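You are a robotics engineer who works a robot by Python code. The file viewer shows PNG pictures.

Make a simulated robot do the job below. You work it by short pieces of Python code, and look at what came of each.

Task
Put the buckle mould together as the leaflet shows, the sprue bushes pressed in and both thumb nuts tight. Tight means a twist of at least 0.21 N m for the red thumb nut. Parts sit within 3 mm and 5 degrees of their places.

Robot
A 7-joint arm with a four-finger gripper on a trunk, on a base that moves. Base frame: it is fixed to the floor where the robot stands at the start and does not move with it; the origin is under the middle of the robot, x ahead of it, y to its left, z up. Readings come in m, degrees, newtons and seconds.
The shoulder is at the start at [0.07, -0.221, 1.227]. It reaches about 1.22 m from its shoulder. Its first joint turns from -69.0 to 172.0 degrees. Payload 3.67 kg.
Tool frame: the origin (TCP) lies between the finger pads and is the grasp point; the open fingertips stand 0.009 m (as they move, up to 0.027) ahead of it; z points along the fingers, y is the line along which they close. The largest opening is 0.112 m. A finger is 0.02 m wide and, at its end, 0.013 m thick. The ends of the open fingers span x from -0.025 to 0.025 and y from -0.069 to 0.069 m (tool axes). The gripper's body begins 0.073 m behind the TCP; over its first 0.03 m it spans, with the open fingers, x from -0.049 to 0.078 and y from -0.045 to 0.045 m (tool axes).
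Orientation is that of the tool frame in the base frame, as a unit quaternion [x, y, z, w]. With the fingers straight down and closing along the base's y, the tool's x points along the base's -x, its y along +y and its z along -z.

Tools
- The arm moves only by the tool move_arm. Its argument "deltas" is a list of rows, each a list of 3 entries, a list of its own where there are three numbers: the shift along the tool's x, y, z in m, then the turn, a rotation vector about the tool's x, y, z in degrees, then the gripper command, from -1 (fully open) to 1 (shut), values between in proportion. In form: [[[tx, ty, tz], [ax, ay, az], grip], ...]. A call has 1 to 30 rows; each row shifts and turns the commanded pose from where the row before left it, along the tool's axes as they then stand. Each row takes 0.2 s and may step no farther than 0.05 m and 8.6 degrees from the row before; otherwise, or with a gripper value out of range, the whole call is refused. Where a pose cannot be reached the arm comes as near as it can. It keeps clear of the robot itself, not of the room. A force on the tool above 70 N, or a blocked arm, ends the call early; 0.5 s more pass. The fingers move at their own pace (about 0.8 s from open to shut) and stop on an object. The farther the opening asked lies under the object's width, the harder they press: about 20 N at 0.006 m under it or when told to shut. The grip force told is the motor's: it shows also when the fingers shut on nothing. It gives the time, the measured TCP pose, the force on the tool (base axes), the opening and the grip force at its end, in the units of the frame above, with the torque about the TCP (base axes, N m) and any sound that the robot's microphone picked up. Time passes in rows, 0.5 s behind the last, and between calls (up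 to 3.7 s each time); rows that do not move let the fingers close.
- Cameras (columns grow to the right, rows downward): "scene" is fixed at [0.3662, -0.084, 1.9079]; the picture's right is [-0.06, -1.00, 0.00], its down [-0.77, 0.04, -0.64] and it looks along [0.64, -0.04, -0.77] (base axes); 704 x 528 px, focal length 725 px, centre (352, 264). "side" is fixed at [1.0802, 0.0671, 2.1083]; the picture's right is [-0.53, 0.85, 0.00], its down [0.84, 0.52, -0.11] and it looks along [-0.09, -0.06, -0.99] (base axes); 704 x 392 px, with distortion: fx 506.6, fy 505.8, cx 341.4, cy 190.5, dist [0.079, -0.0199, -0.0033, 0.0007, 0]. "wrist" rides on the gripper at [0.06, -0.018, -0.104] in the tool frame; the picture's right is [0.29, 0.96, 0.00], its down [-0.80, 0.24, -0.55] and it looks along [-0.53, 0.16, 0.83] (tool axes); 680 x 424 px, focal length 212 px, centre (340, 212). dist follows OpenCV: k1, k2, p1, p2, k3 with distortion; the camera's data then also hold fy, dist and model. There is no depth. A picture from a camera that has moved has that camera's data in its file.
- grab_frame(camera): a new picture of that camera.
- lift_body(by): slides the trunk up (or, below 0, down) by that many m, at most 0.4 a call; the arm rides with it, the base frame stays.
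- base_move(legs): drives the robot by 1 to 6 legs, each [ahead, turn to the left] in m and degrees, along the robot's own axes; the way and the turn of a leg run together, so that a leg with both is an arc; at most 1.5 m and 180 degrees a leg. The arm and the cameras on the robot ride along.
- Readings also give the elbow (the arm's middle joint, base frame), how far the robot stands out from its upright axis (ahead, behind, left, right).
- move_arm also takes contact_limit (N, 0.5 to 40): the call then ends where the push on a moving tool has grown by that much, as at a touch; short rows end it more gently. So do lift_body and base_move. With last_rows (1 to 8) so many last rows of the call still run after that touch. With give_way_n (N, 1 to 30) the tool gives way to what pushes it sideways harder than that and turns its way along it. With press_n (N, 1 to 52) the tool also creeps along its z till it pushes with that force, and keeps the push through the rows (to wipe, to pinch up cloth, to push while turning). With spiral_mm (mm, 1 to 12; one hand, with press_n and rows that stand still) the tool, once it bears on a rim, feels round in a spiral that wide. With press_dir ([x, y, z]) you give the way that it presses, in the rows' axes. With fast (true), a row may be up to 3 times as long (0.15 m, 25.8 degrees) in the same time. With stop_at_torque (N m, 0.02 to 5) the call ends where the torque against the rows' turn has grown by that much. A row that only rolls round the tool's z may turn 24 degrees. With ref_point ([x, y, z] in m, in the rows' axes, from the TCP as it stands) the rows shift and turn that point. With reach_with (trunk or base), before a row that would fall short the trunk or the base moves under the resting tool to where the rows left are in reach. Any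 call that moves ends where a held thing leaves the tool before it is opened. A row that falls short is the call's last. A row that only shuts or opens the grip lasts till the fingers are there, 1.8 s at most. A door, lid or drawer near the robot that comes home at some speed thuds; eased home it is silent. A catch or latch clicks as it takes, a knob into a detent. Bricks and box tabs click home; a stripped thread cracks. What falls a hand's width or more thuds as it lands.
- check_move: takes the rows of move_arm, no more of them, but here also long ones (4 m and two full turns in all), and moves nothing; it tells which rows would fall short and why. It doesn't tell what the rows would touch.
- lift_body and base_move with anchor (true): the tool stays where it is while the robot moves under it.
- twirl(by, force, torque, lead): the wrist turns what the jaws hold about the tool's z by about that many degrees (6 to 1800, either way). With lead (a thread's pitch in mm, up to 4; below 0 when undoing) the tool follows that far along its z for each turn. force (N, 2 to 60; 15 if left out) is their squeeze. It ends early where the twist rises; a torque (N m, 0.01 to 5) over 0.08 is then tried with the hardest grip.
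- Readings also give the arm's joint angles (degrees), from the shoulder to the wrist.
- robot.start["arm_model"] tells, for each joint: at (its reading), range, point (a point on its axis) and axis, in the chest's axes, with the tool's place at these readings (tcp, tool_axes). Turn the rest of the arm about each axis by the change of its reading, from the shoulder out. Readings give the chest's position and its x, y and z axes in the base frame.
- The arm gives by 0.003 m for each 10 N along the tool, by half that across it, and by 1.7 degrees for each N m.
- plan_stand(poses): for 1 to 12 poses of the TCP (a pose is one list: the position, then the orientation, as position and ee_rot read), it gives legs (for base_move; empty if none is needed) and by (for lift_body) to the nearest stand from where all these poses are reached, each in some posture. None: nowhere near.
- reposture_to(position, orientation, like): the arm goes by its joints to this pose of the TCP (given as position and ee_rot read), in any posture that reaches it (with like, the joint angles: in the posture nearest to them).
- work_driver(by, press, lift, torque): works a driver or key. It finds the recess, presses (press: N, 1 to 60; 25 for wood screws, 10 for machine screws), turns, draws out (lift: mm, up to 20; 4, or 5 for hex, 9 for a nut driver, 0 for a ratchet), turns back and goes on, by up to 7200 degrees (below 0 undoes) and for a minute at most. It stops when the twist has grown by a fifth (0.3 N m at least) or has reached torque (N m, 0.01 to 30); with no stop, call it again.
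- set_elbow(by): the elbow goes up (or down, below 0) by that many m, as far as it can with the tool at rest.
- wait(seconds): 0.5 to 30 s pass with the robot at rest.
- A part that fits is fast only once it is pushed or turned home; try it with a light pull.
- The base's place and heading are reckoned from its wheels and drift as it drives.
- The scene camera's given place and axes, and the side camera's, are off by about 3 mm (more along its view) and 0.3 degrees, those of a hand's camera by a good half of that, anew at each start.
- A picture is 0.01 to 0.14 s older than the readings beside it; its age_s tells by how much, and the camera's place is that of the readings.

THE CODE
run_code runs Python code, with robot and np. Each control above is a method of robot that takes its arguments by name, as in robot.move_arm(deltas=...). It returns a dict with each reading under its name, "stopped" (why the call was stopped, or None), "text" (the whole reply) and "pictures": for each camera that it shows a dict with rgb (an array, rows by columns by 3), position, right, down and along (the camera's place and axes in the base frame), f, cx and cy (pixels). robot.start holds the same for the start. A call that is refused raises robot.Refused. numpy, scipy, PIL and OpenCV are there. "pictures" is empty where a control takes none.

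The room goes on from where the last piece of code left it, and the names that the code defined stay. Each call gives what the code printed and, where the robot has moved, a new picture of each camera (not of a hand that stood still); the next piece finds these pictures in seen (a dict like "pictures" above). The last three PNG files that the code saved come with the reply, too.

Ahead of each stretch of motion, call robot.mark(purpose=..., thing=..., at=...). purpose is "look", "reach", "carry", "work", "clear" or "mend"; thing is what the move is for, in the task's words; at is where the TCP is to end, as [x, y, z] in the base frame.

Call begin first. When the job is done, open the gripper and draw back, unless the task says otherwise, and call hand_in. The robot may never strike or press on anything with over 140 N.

Request:
begin()

```text
The code runs in /workdir/runs/start0.
time_s: 0.0
position: [0.4713, 0.2583, 1.1428]
ee_rot: [-0.001, 1.0, 0.0, 0.0]
force: [0.1, -0.1, -0.2]
ft_torque: [0.01, 0.0, 0.0]
gripper_width: 0.1121
finger_force: 0.0
joint angles: [127.1, 0.7, 74.7, 109.1, 123.1, 67.1, -83.7]
elbow: [0.4899, -0.1931, 1.5304]
trunk travel left (down, up): [-0.675, 0.165]
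robot x, y, heading: [0.0004, -0.0013, 0.1]
stands out: [0.577, 0.28, 0.336, 0.3]
chest position: [-0.0003, 0.0006, 1.2271]
chest axes: [[1.0, 0.0, -0.0002], [0.0, 1.0, 0.0001], [0.0002, -0.0001, 1.0]]
at 0 s; pictures: scene, wrist, side
```

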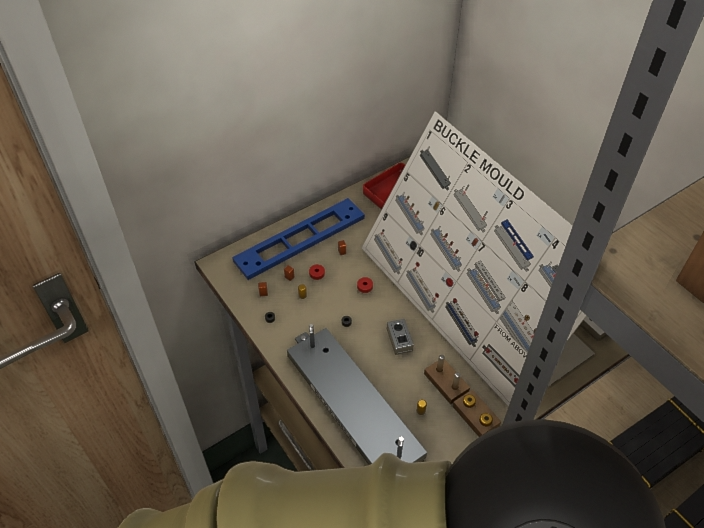

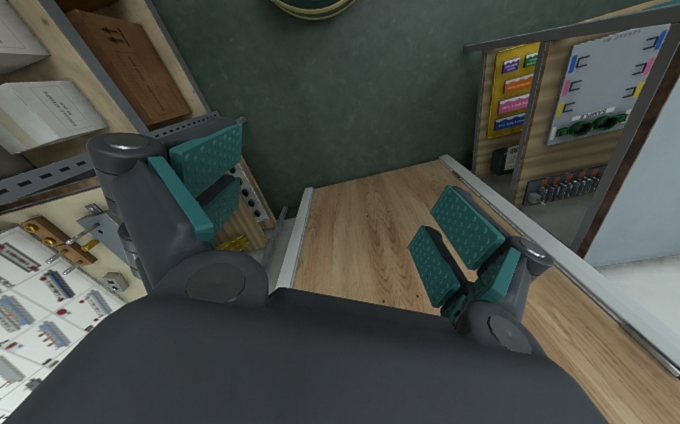

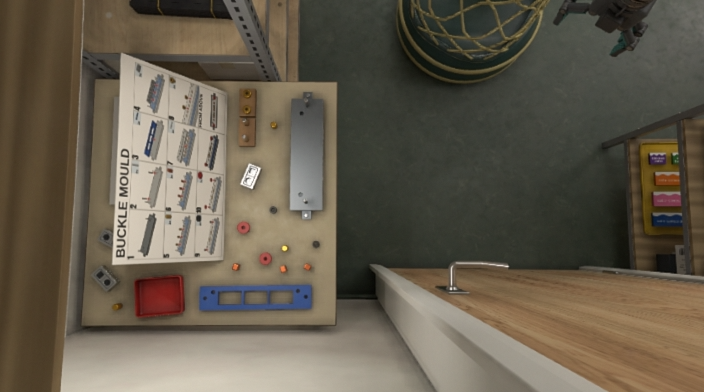

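```python
from PIL import Image
import cv2, os
print(robot.start.keys())
for k,v in robot.start['pictures'].items():
    print(k,{a:(b if a!='rgb' else b.shape) for a,b in v.items()})
print(robot.start['arm_model'])
def crop(p,box,s,name):
    im=Image.fromarray(p['rgb'] if isinstance(p,dict) else p).crop(box)
    im=im.resize((int(im.width*s),int(im.height*s)),Image.BICUBIC); im.save(name)
P=robot.start['pictures']
crop(P['scene'],(350,100,610,430),4,'a.png')
crop(P['scene'],(190,170,520,480),4,'b.png')
crop(P['side'],(70,40,350,340),4,'c.png')
```

```text
dict_keys(['stopped', 'text', 'time_s', 'position', 'ee_rot', 'force', 'ft_torque', 'gripper_width', 'finger_force', 'joint angles', 'elbow', 'trunk travel left (down, up)', 'robot x, y, heading', 'stands out', 'chest position', 'chest axes', 'pictures', 'arm_model'])
scene {'position': array([ 0.3662, -0.084 ,  1.9079]), 'right': array([-0.0566, -0.9984,  0.    ]), 'down': array([-0.7697,  0.0436, -0.6369]), 'along': array([ 0.6359, -0.036 , -0.7709]), 'f': 725.3, 'cx': 352.0, 'cy': 264.0, 'age_s': 0.094, 'rgb': (528, 704, 3)}
wrist {'position': array([0.4118, 0.2408, 1.2465]), 'right': array([-2.882e-01,  9.576e-01,  4.000e-04]), 'down': array([0.7965, 0.2395, 0.5551]), 'along': array([ 0.5315,  0.1603, -0.8318]), 'f': 212.4, 'cx': 340.0, 'cy': 212.0, 'age_s': 0.044, 'rgb': (424, 680, 3)}
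side {'position': array([1.0802, 0.0671, 2.1083]), 'right': array([-0.5278,  0.8494,  0.    ]), 'down': array([ 0.8443,  0.5246, -0.1096]), 'along': array([-0.0931, -0.0578, -0.994 ]), 'f': 506.6, 'cx': 341.4, 'cy': 190.5, 'fy': 505.8, 'dist': array([ 0.079 , -0.0199, -0.0033,  0.0007,  0.    ]), 'model': 'radial', 'age_s': 0.097, 'rgb': (392, 704, 3)}
{'at': [127.06, 0.69, 74.71, 109.06, 123.11, 67.1, -83.69], 'range': [[-66.0, 170.0], [-23.0, 147.0], [-147.0, 147.0], [2.0, 144.0], [-164.0, 164.0], [-115.0, 115.0], [-172.0, 172.0]], 'point': [[0.0698, -0.1361, 0.0001], [0.0698, -0.2214, 0.0001], [0.1943, -0.2232, 0.0941], [0.4908, -0.1924, 0.3061], [0.5048, -0.0406, 0.2647], [0.4717, 0.2582, 0.1377], [0.4717, 0.2582, 0.0827]], 'axis': [[0.0, -1.0, 0.0001], [0.6028, -0.0001, -0.7979], [0.7979, -0.0121, 0.6027], [-0.5789, 0.2638, 0.7716], [-0.1014, 0.9156, -0.3892], [-0.9939, -0.1101, 0.0], [0.0, -0.0001, -1.0]], 'slides': [False, False, False, False, False, False, False], 'tcp': [0.4717, 0.2582, -0.0838], 'tool_axes': [[-1.0, -0.0003, 0.0], [-0.0003, 1.0, -0.0001], [0.0, -0.0001, -1.0]]}
at 0 s; pictures: a.png, b.png, c.png
```

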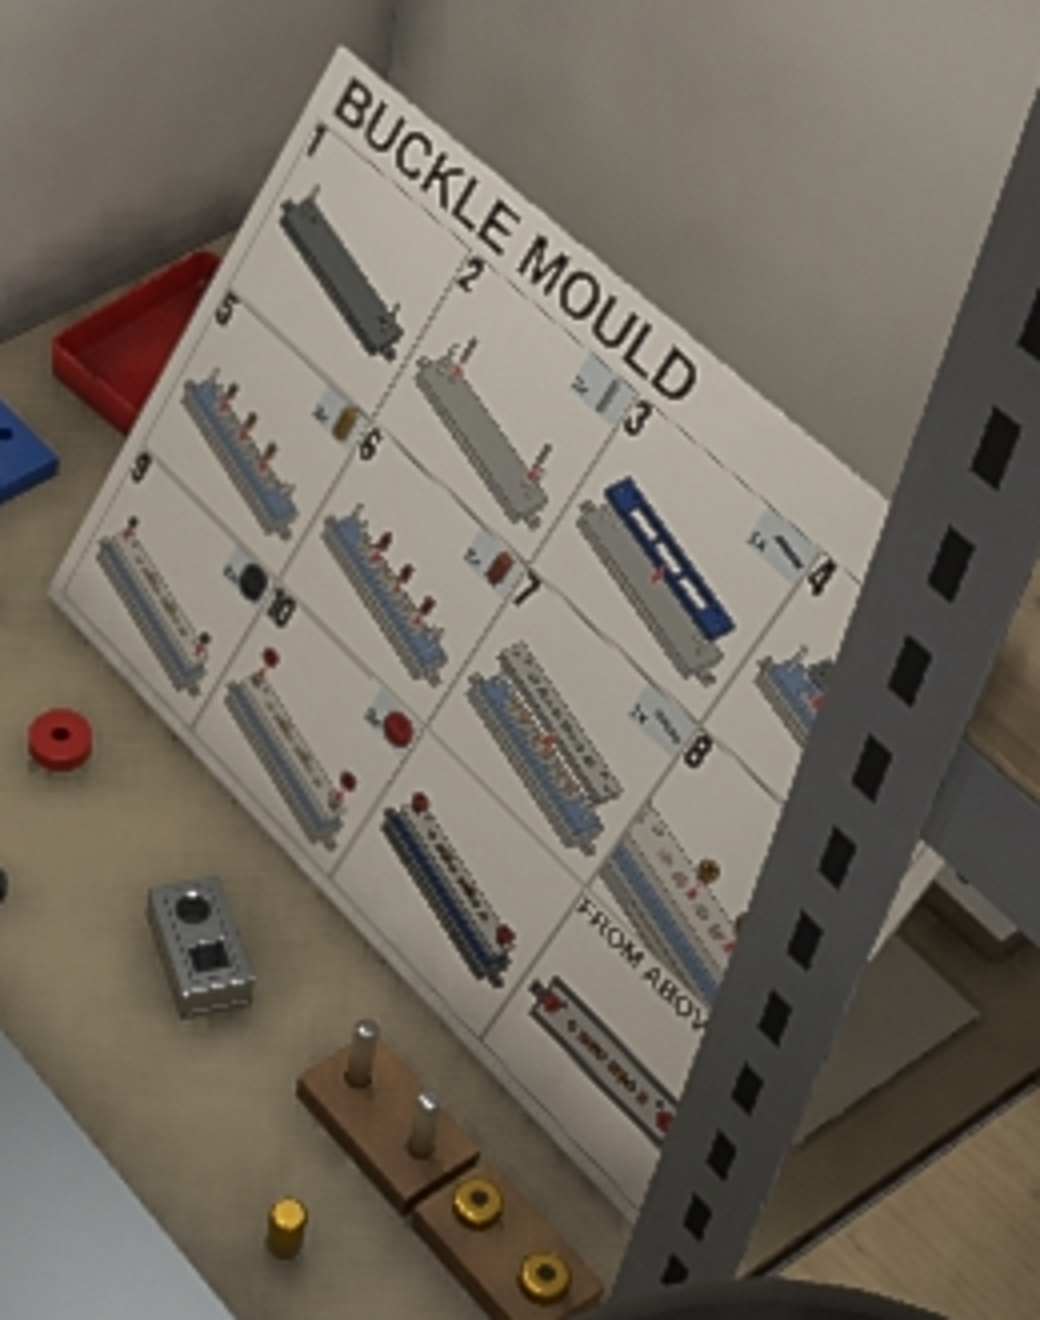

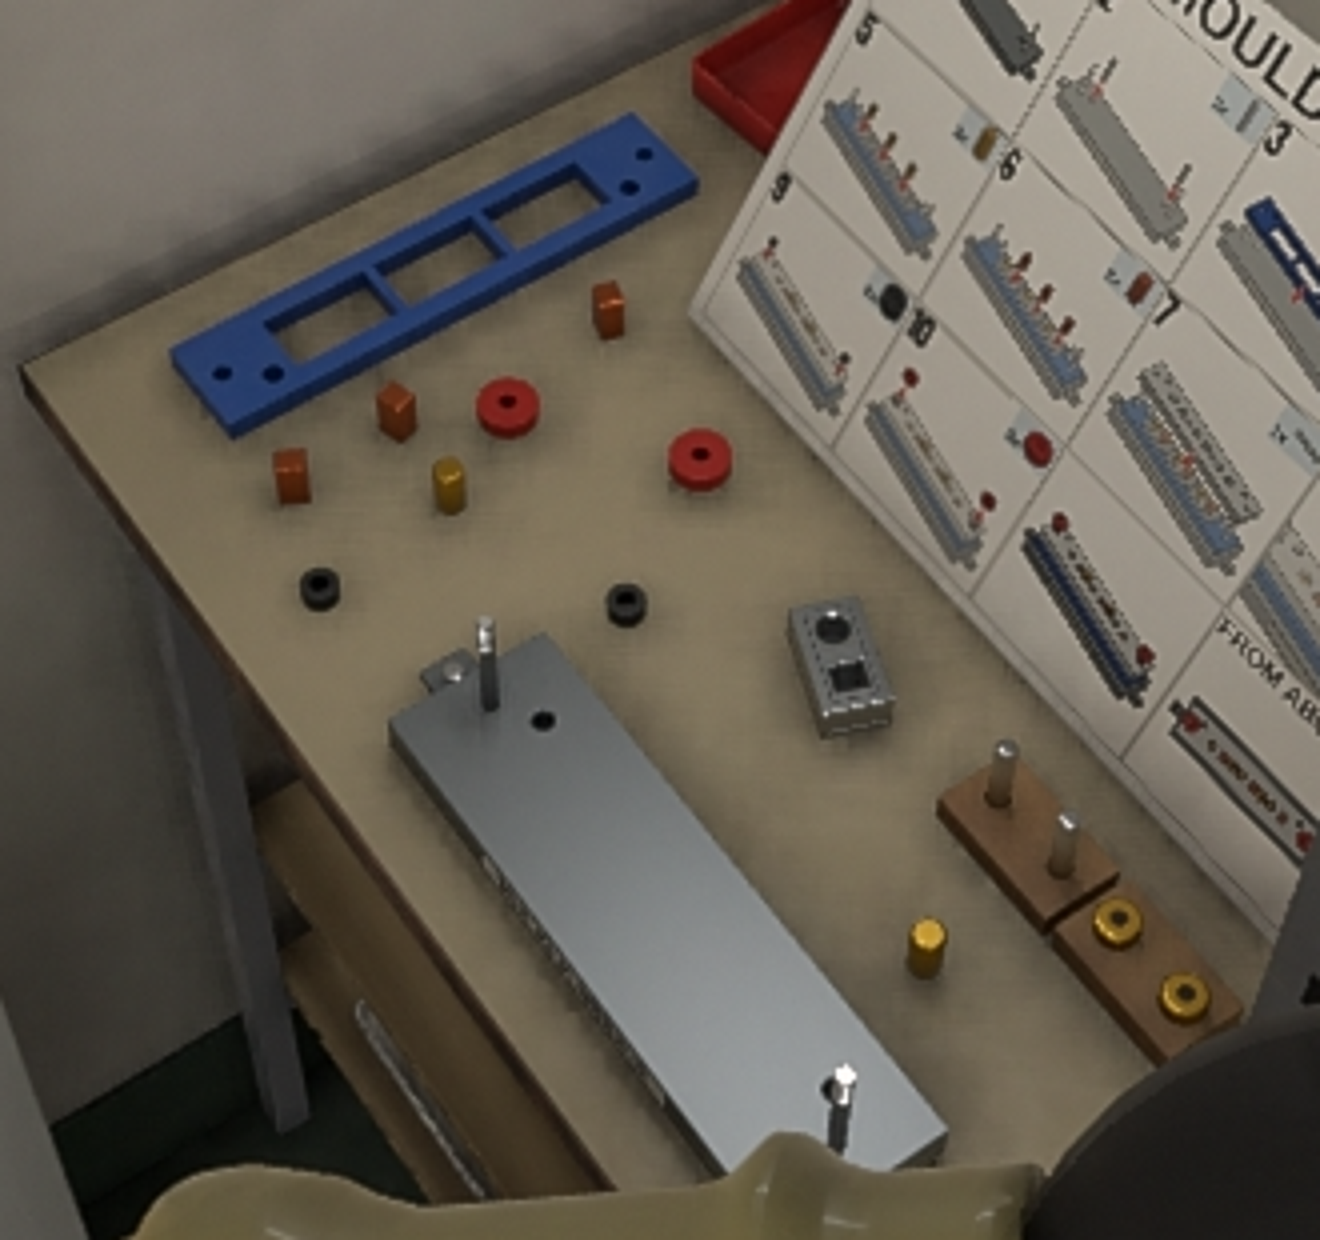

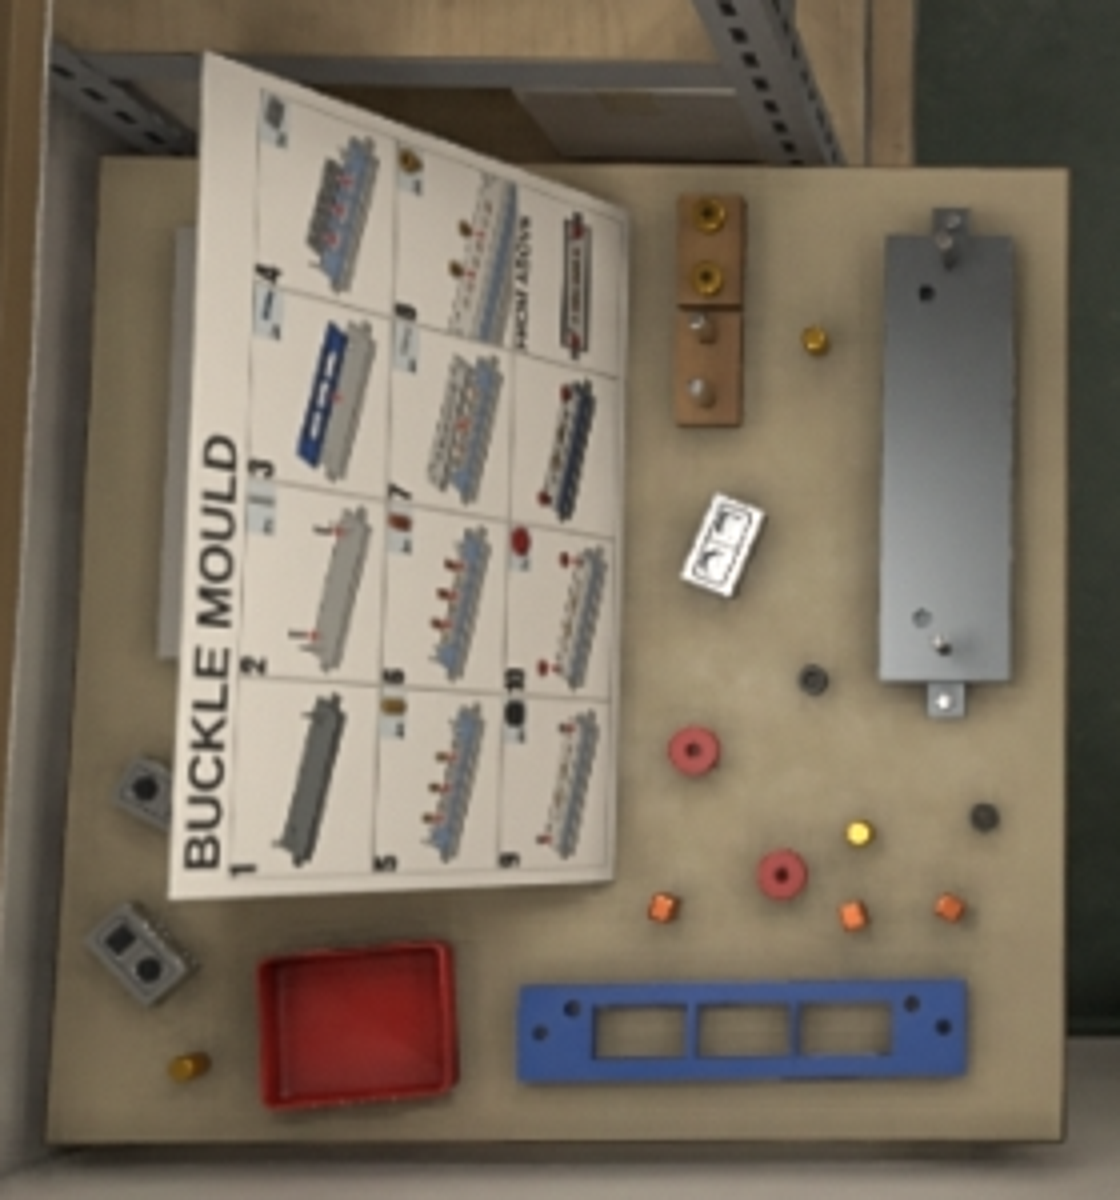

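```python
def grab(cam,n=1):
    ps=[robot.grab_frame(camera=cam)['pictures'][cam] for i in range(n)]
    p=dict(ps[-1]); p['rgb']=np.mean([q['rgb'].astype(float) for q in ps],0).round().astype(np.uint8); p['rgbf']=np.mean([q['rgb'].astype(float) for q in ps],0)
    return p
r=robot.grab_frame(camera='scene'); print(r['text'])
SC=grab('scene',10); SD=grab('side',10); W0=grab('wrist',4)
def Kd(p):
    K=np.array([[p['f'],0,p['cx']],[0,p.get('fy',p['f']),p['cy']],[0,0,1.]]); d=np.array(p.get('dist',np.zeros(5)),float); return K,d
def Rc(p):
    R=np.array([p['right'],p['down'],p['along']],float); u,s,vt=np.linalg.svd(R); return u@vt
def ray(p,u,v):
    K,d=Kd(p); x=cv2.undistortPoints(np.array([[[u,v]]],float),K,d)[0,0]
    w=Rc(p).T@np.array([x[0],x[1],1]); return w/np.linalg.norm(w)
def proj(p,X):
    K,d=Kd(p); X=np.atleast_2d(np.array(X,float)); Y=(X-p['position'])@Rc(p).T
    return cv2.projectPoints(Y,np.zeros(3),np.zeros(3),K,d)[0][:,0]
def onz(p,u,v,z):
    w=ray(p,u,v); o=np.array(p['position']); return o+w*(z-o[2])/w[2]
def tri(obs):
    A=np.zeros((3,3));b=np.zeros(3)
    for p,u,v in obs:
        w=ray(p,u,v);M=np.eye(3)-np.outer(w,w);A+=M;b+=M@p['position']
    X=np.linalg.solve(A,b)
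    return X,[np.round(proj(p,X)[0]-[u,v],1) for p,u,v in obs]
def s_(x,y): return (SC,190+x/4-.5,170+y/4-.5)
def a_(x,y): return (SC,350+x/4-.5,100+y/4-.5)
def d_(x,y): return (SD,70+x/4-.5,40+y/4-.5)
np.set_printoptions(precision=4,suppress=True,linewidth=150)
for n,o in dict(tablecorner=[s_(20,368),d_(1064,1138)],nut1=[s_(508,402),d_(782,875)],nut2=[s_(701,453),d_(693,750)],hole=[s_(543,720),d_(921,617)],hole2=[s_(832,1089),d_(926,292)],bluehole=[s_(222,373),d_(943,1026)],bh2=[s_(644,154),d_(540,1033)],
  lTL=[a_(340,45),d_(168,897)],lBL=[a_(50,595),d_(612,880)],bush1=[s_(1118,918),d_(707,277)],bush2=[s_(1186,993),d_(709,213)],pin1=[s_(1006,748),d_(697,388)],stud=[s_(486,626),d_(941,644)]).items():
    print(n,*tri(o))
crop(SC,(190,330,400,500),5,'a.png')
crop(SD,(300,0,704,392),3,'b.png')
crop(W0,(0,100,340,424),4,'c.png')
```

```text
taken
tablecorner [1.2427 0.1555 0.8734] [array([ 1.9, -0.4]), array([1.4, 0.5])]
nut1 [ 1.2    -0.0697  0.8855] [array([ 1.7, -0.5]), array([1.3, 0.5])]
nut2 [ 1.1654 -0.1553  0.886 ] [array([ 1.8, -0.5]), array([1.3, 0.5])]
hole [ 1.0253 -0.0809  0.8907] [array([ 2.4, -0.7]), array([1.6, 0.6])]
hole2 [ 0.8543 -0.185   0.8906] [array([ 2.9, -0.9]), array([1.7, 0.8])]
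bluehole [1.224  0.0599 0.886 ] [array([ 2. , -0.5]), array([1.5, 0.5])]
bh2 [ 1.3518 -0.1401  0.8862] [array([ 1.6, -0.5]), array([1.3, 0.5])]
lTL [ 1.3353 -0.2809  1.1306] [array([ 1.6, -0.7]), array([1.5, 0.6])]
lBL [ 1.2572 -0.1562  0.8742] [array([ 1.5, -0.5]), array([1.2, 0.5])]
bush1 [ 0.9182 -0.303   0.8944] [array([ 2.2, -0.7]), array([1.4, 0.7])]
bush2 [ 0.8841 -0.3237  0.8948] [array([ 2.1, -0.7]), array([1.3, 0.7])]
pin1 [ 0.9815 -0.264   0.9215] [array([ 1.8, -0.6]), array([1.2, 0.5])]
stud [ 1.0352 -0.0579  0.9455] [array([ 1.3, -0.3]), array([0.9, 0.3])]
at 0 s; pictures: a.png, b.png, c.png
```

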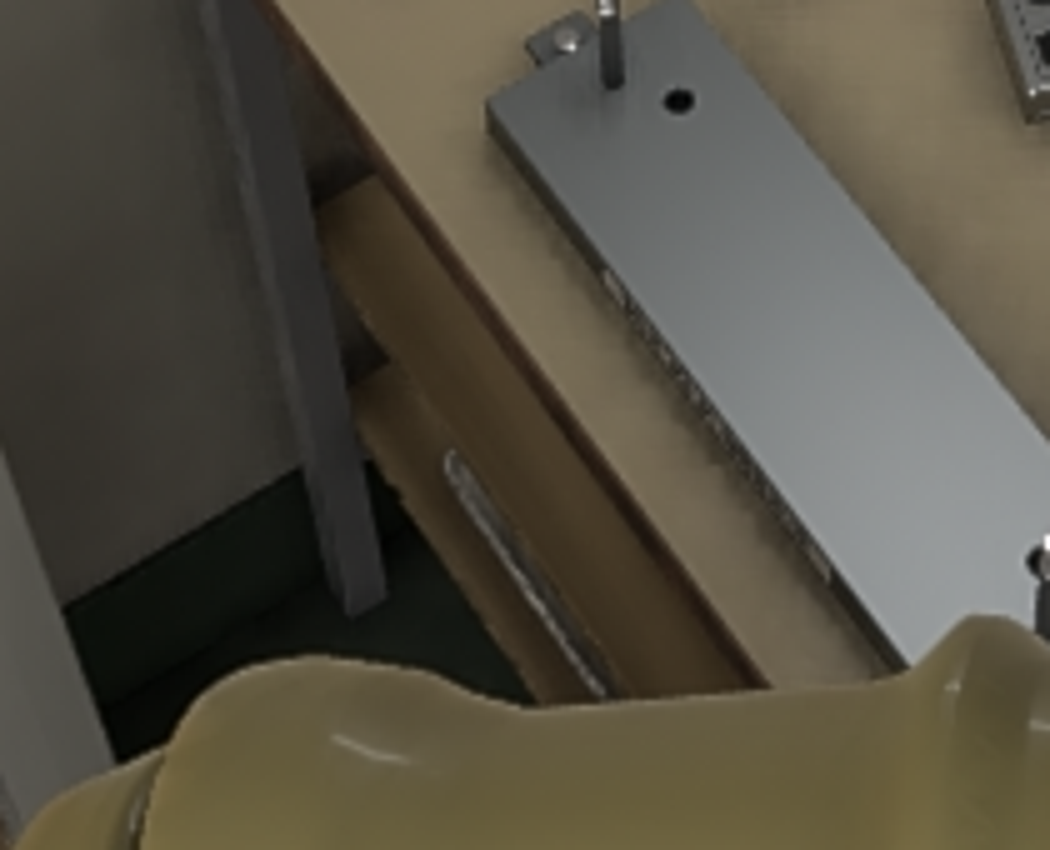

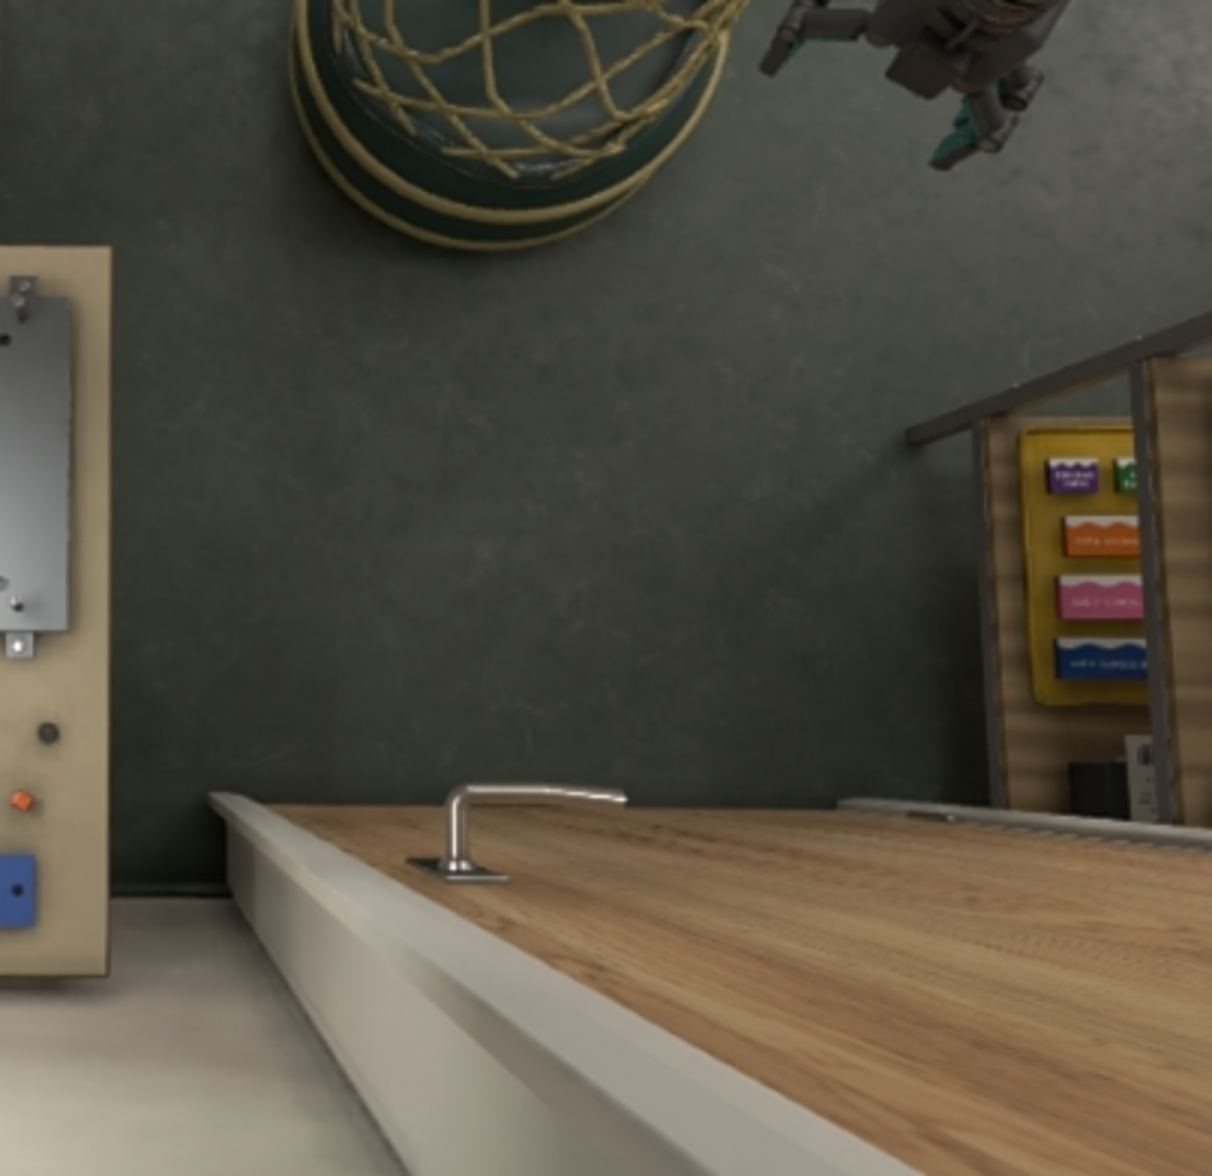

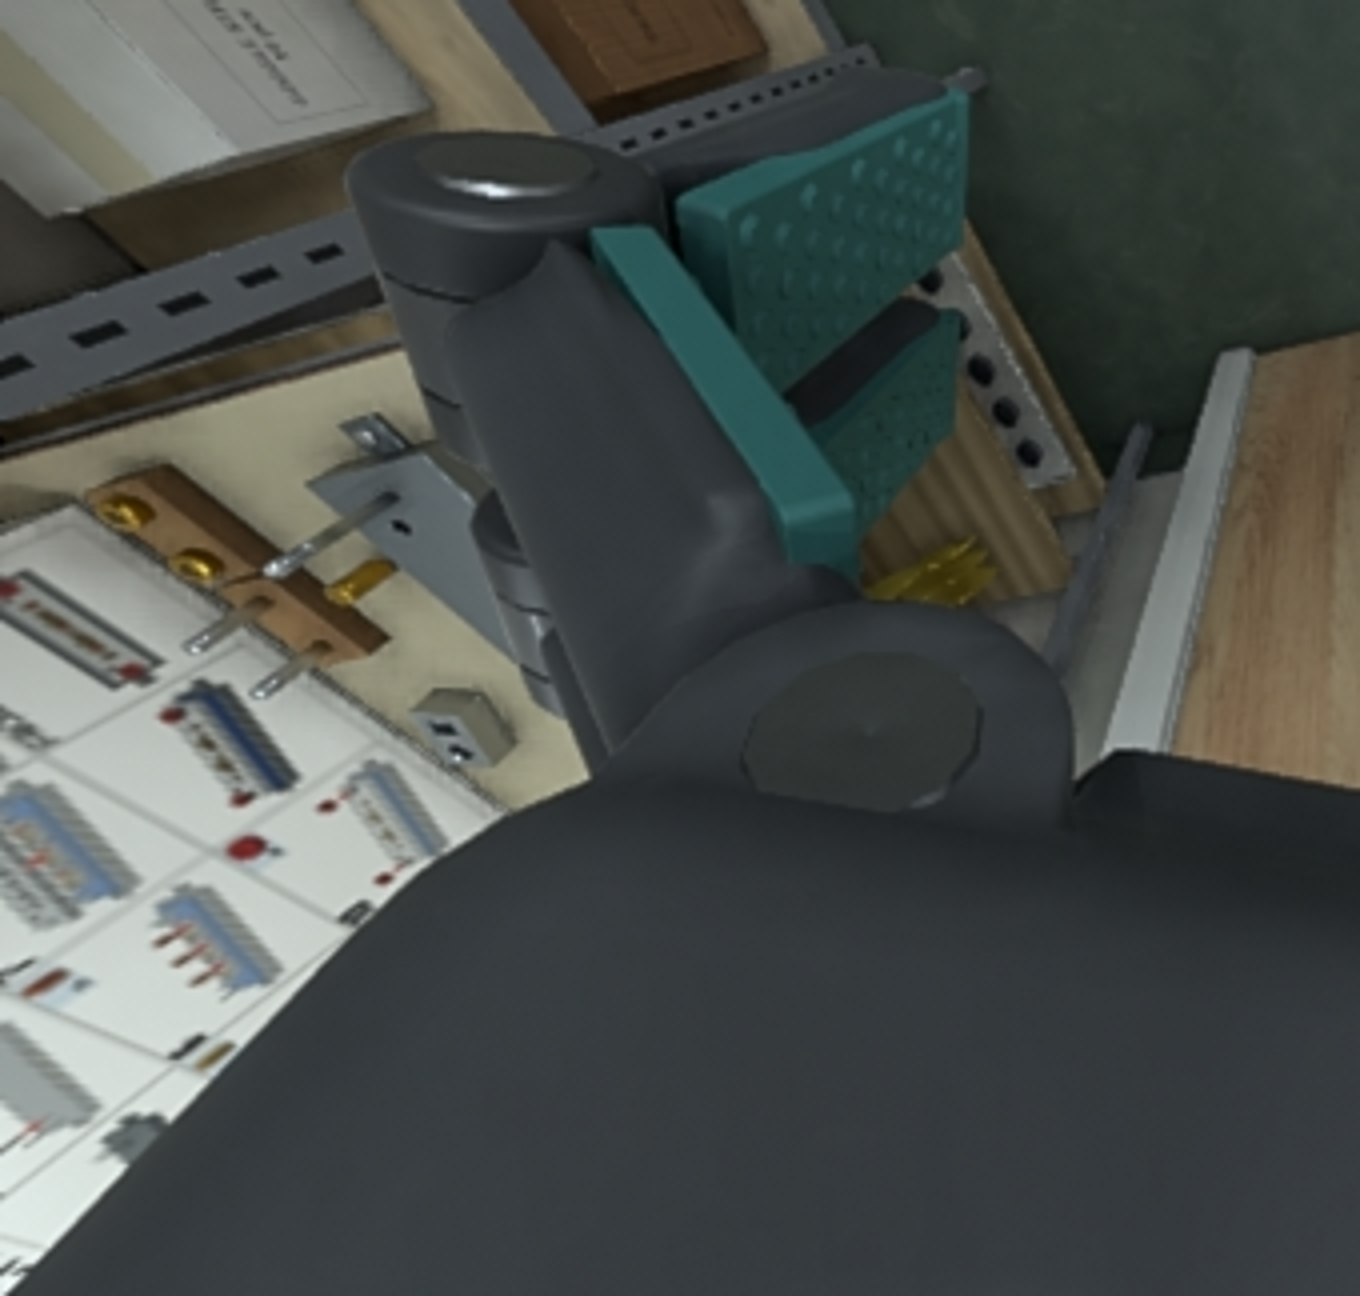

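```python
TL,_=tri([a_(340,45),d_(168,897)]); BL,_=tri([a_(50,595),d_(612,880)])
BR=onz(*d_(630,210),0.874)
print(TL,BL,BR,np.linalg.norm(BR-BL),np.linalg.norm(TL-BL),(BR-BL)@(TL-BL))
def rect(p,o,ex,ey,w,h,res,src='rgbf'):
    xs=np.arange(int(w/res))*res; ys=np.arange(int(h/res))*res
    X=o+xs[None,:,None]*ex+ys[:,None,None]*ey
    uv=proj(p,X.reshape(-1,3)).reshape(len(ys),len(xs),2).astype(np.float32)
    im=p.get(src,p['rgb']).astype(np.float32)
    return np.clip(cv2.remap(im,uv[...,0],uv[...,1],cv2.INTER_LANCZOS4),0,255).astype(np.uint8)
def unit(v): v=np.array(v,float); return v/np.linalg.norm(v)
ex=unit(BR-BL); ey=unit(BL-TL)
def sharp(im,s=3,a=1.0): 
    f=im.astype(np.float32); return np.clip((f+a*(f-cv2.GaussianBlur(f,(0,0),s)))*1.3,0,255).astype(np.uint8)
Image.fromarray(sharp(rect(SC,TL,ex,ey,0.43,0.31,0.00028),5)).save('a.png')
TL2=d_(168,897); 
# side: use homography of 4 corners
src=np.float32([d_(168,897)[1:],d_(205,50)[1:],d_(630,210)[1:],d_(612,880)[1:]])
H=cv2.getPerspectiveTransform(src,np.float32([[0,0],[1500,0],[1500,1080],[0,1080]]))
Image.fromarray(sharp(np.clip(cv2.warpPerspective(SD['rgbf'].astype(np.float32),H,(1500,1080),flags=cv2.INTER_LANCZOS4),0,255).astype(np.uint8),5)).save('b.png')
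c1=onz(*d_(1064,1138),0.874);c2=onz(*d_(1069,169),0.874);c3=onz(*d_(48,1143),0.874);c4=onz(*d_(101,156),0.874)
print(c1,c2,c3,c4,np.degrees(np.arctan2(*(c2-c1)[[1,0]])),np.degrees(np.arctan2(*(c3-c1)[[1,0]])),np.linalg.norm(c2-c1),np.linalg.norm(c3-c1))
```

```text
[ 1.3353 -0.2809  1.1306] [ 1.2572 -0.1562  0.8742] [ 0.9055 -0.3763  0.874 ] 0.4148681313004096 0.2956543720633412 -8.525989837992917e-05
[1.2434 0.152  0.874 ] [ 0.7384 -0.159   0.874 ] [ 1.555  -0.3522  0.874 ] [ 1.0501 -0.6661  0.874 ] -148.377305683363 -58.28384208295504 0.5930995362558482 0.592705240496022
at 0 s; pictures: a.png, b.png
```

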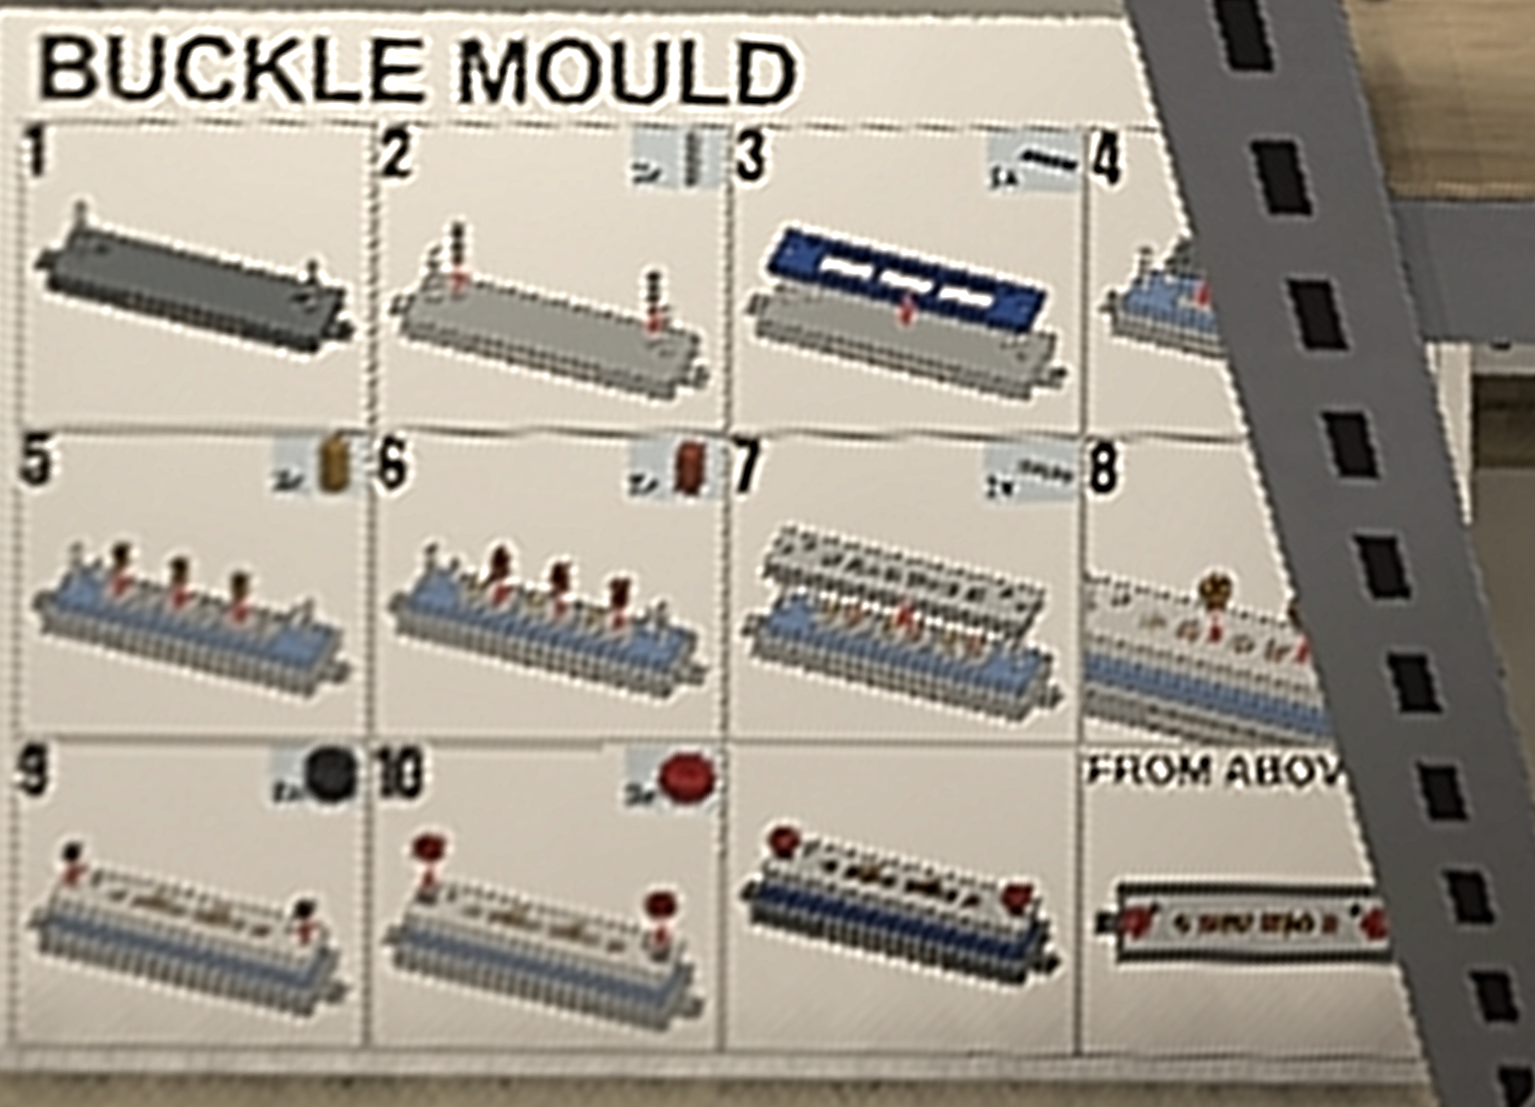

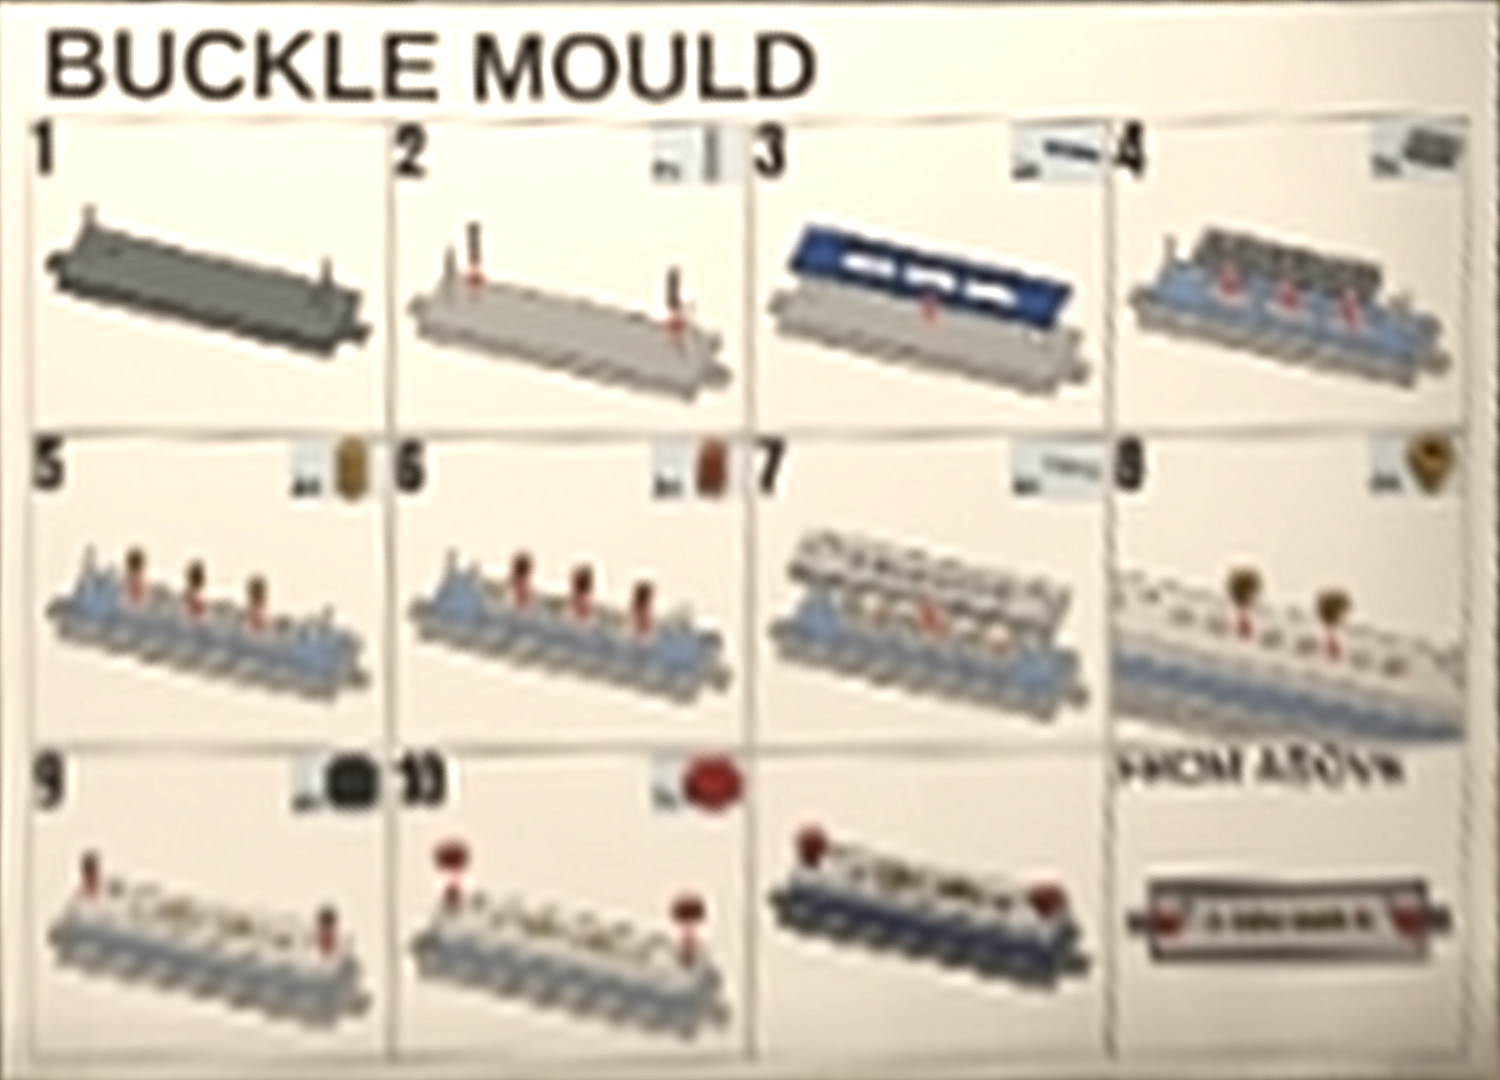

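```python
th=np.radians(-148.33); U=np.array([np.cos(th),np.sin(th),0]); V=np.array([-U[1],U[0],0]); Z=np.array([0,0,1.])
O=np.array([1.2434,0.152,0]); RT=np.array([U,V,Z]).T
def toT(X): return (np.array(X)-O)@RT
def frT(x): return O+np.array(x)@RT.T
print(U,V,toT([0,0,0]),toT(SC['position']),toT(SD['position']))
def s5(x,y): return (SC,190+x/5-.5,330+y/5-.5)
def w4(x,y): return (W0,x/4-.5,100+y/4-.5)
def d3(x,y): return (SD,300+x/3-.5,y/3-.5)
for n,o in dict(mid=[s5(320,208),w4(1068,595)],low=[s5(350,385),w4(1105,505)],foot=[s5(357,615),w4(1140,425)],plate=[s5(450,455),w4(1072,470)],
   bush1=[s_(1118,918),d_(707,277),w4(197,563)],pin1=[s_(1006,748),d_(697,388),w4(260,690)],handle=[(SC,72,328),d3(460,793)],hplate=[(SC,60,274),d3(410,862)]).items():
    X,e=tri(o); print(n,toT(X),e)
print('doorframe foot',toT(onz(*d3(210,795),0)),toT(onz(*d3(270,805),0)),toT(onz(*d3(840,803),0)),'wall foot',toT(onz(*d3(150,885),0)))
print('handle end',toT(onz(*d3(625,797),1.03)))
print('other shelf foot',toT(onz(*d3(910,437),0)))
print('rack foot',toT(onz(*w4(975,80),0)))
def onT(p,u,v,ax,val):
    o=toT(p['position']); w=ray(p,u,v)@RT; return o+w*(val-o[ax])/w[ax]
# rack post: intersect planes from scene and side
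def plane(p,a,b): 
    n=np.cross(ray(p,*a),ray(p,*b)); return unit(n),unit(n)@p['position']
n1,k1=plane(SC,(672,10),(519,410)); n2,k2=plane(SD,(238,0),(268,78))
for z in(0.9,1.3,1.6):
    xy=np.linalg.solve(np.array([n1[:2],n2[:2]]),[k1-n1[2]*z,k2-n2[2]*z]); print('post',toT([*xy,z]))
print('corner',[onT(SC,u,v,0,-0.03) for u,v in[(462,5),(448,110)]],[onT(SC,u,v,0,-0.05) for u,v in[(462,5),(448,110)]])
print('leaflet',toT(TL),toT(BL),toT(BR))
for n,(x,y,z) in dict(ins1=(724,545,.894),ins2=(135,953,.894),ins3round=(146,789,.894),core3=(182,1068,.90),core1=(816,340,.9),core2=(859,833,.9),sq1=(663,907,.9),sq2=(852,915,.9),sq3=(950,907,.9),sp1=(814,679,.885),sp2=(984,817,.885),nut1=(782,875,.886),nut2=(693,750,.886),
  h1=(921,617,.89),h2=(926,292,.89),b1=(943,1026,.886),b2=(540,1033,.886),tray=(262,958,.9),tray2=(265,1108,.9),tray3=(455,942,.9),stand=(160,657,.876),stand2=(178,227,.876)).items(): print(n,toT(onz(*d_(x,y),z)))
crop(W0,(60,100,360,330),5,'a.png')
crop(W0,(380,150,600,380),5,'b.png')
crop(SD,(0,0,352,392),3,'c.png')
```

```text
[-0.8511 -0.525   0.    ] [ 0.525  -0.8511  0.    ] [ 1.138  -0.5235  0.    ] [ 0.8705 -0.2597  1.9079] [ 0.1835 -0.0134  2.1083]
mid [0.0007 0.065  0.4178] [array([0.9, 0.8]), array([0.3, 0.4])]
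low [-0.0106  0.0694  0.2144] [array([2.3, 2.3]), array([0.7, 1.2])]
foot [0.0306 0.0309 0.0614] [array([1.8, 2. ]), array([0.5, 1. ])]
plate [0.0566 0.0915 0.2119] [array([3.2, 3.6]), array([1. , 1.8])]
bush1 [0.5168 0.2201 0.8794] [array([3.2, 3.3]), array([1.1, 1.9]), array([-1.1,  1.9])]
pin1 [0.4422 0.2196 0.9101] [array([2.9, 2.7]), array([0.8, 1.2]), array([-0.1,  1.8])]
handle [ 0.1474 -0.2481  1.0367] [array([ 1.7, -0.2]), array([1.1, 0.3])]
hplate [ 0.101  -0.2153  1.0945] [array([11.7, -1.7]), array([8. , 2.1])]
doorframe foot [ 0.1092 -0.1293  0.    ] [ 0.096  -0.2114  0.    ] [ 0.1046 -0.9775  0.    ] wall foot [-0.0125 -0.0471  0.    ]
handle end [ 0.1459 -0.361   1.03  ]
other shelf foot [ 0.6068 -1.0945  0.    ]
rack foot [0.5808 0.056  0.    ]
post [0.6211 0.1783 0.9   ]
post [0.6266 0.1735 1.3   ]
post [0.6307 0.1698 1.6   ]
corner [array([-0.03  ,  0.6206,  1.1678]), array([-0.03  ,  0.619 ,  0.9223])] [array([-0.05  ,  0.6402,  1.1513]), array([-0.05  ,  0.6386,  0.9004])]
leaflet [0.149  0.4167 1.1306] [0.1501 0.2695 0.8742] [0.5649 0.2722 0.874 ]
ins1 [0.3524 0.2065 0.894 ]
ins2 [0.1098 0.5412 0.894 ]
ins3round [0.2051 0.5405 0.894 ]
core3 [0.0447 0.508  0.9   ]
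core1 [0.4774 0.1523 0.9   ]
core2 [0.1796 0.1219 0.9   ]
sq1 [0.1361 0.2361 0.9   ]
sq2 [0.1316 0.1252 0.9   ]
sq3 [0.1363 0.0675 0.9   ]
sp1 [0.2721 0.1522 0.885 ]
sp2 [0.1893 0.0488 0.885 ]
nut1 [0.1545 0.1689 0.886 ]
nut2 [0.229  0.2237 0.886 ]
h1 [0.3095 0.0876 0.89  ]
h2 [0.5102 0.0867 0.89  ]
b1 [0.0661 0.0718 0.886 ]
b2 [0.0622 0.3087 0.886 ]
tray [0.1071 0.4663 0.9   ]
tray2 [0.0219 0.4599 0.9   ]
tray3 [0.1159 0.3562 0.9   ]
stand [0.2846 0.5448 0.876 ]
stand2 [0.5497 0.546  0.876 ]
at 0 s; pictures: a.png, b.png, c.png
```

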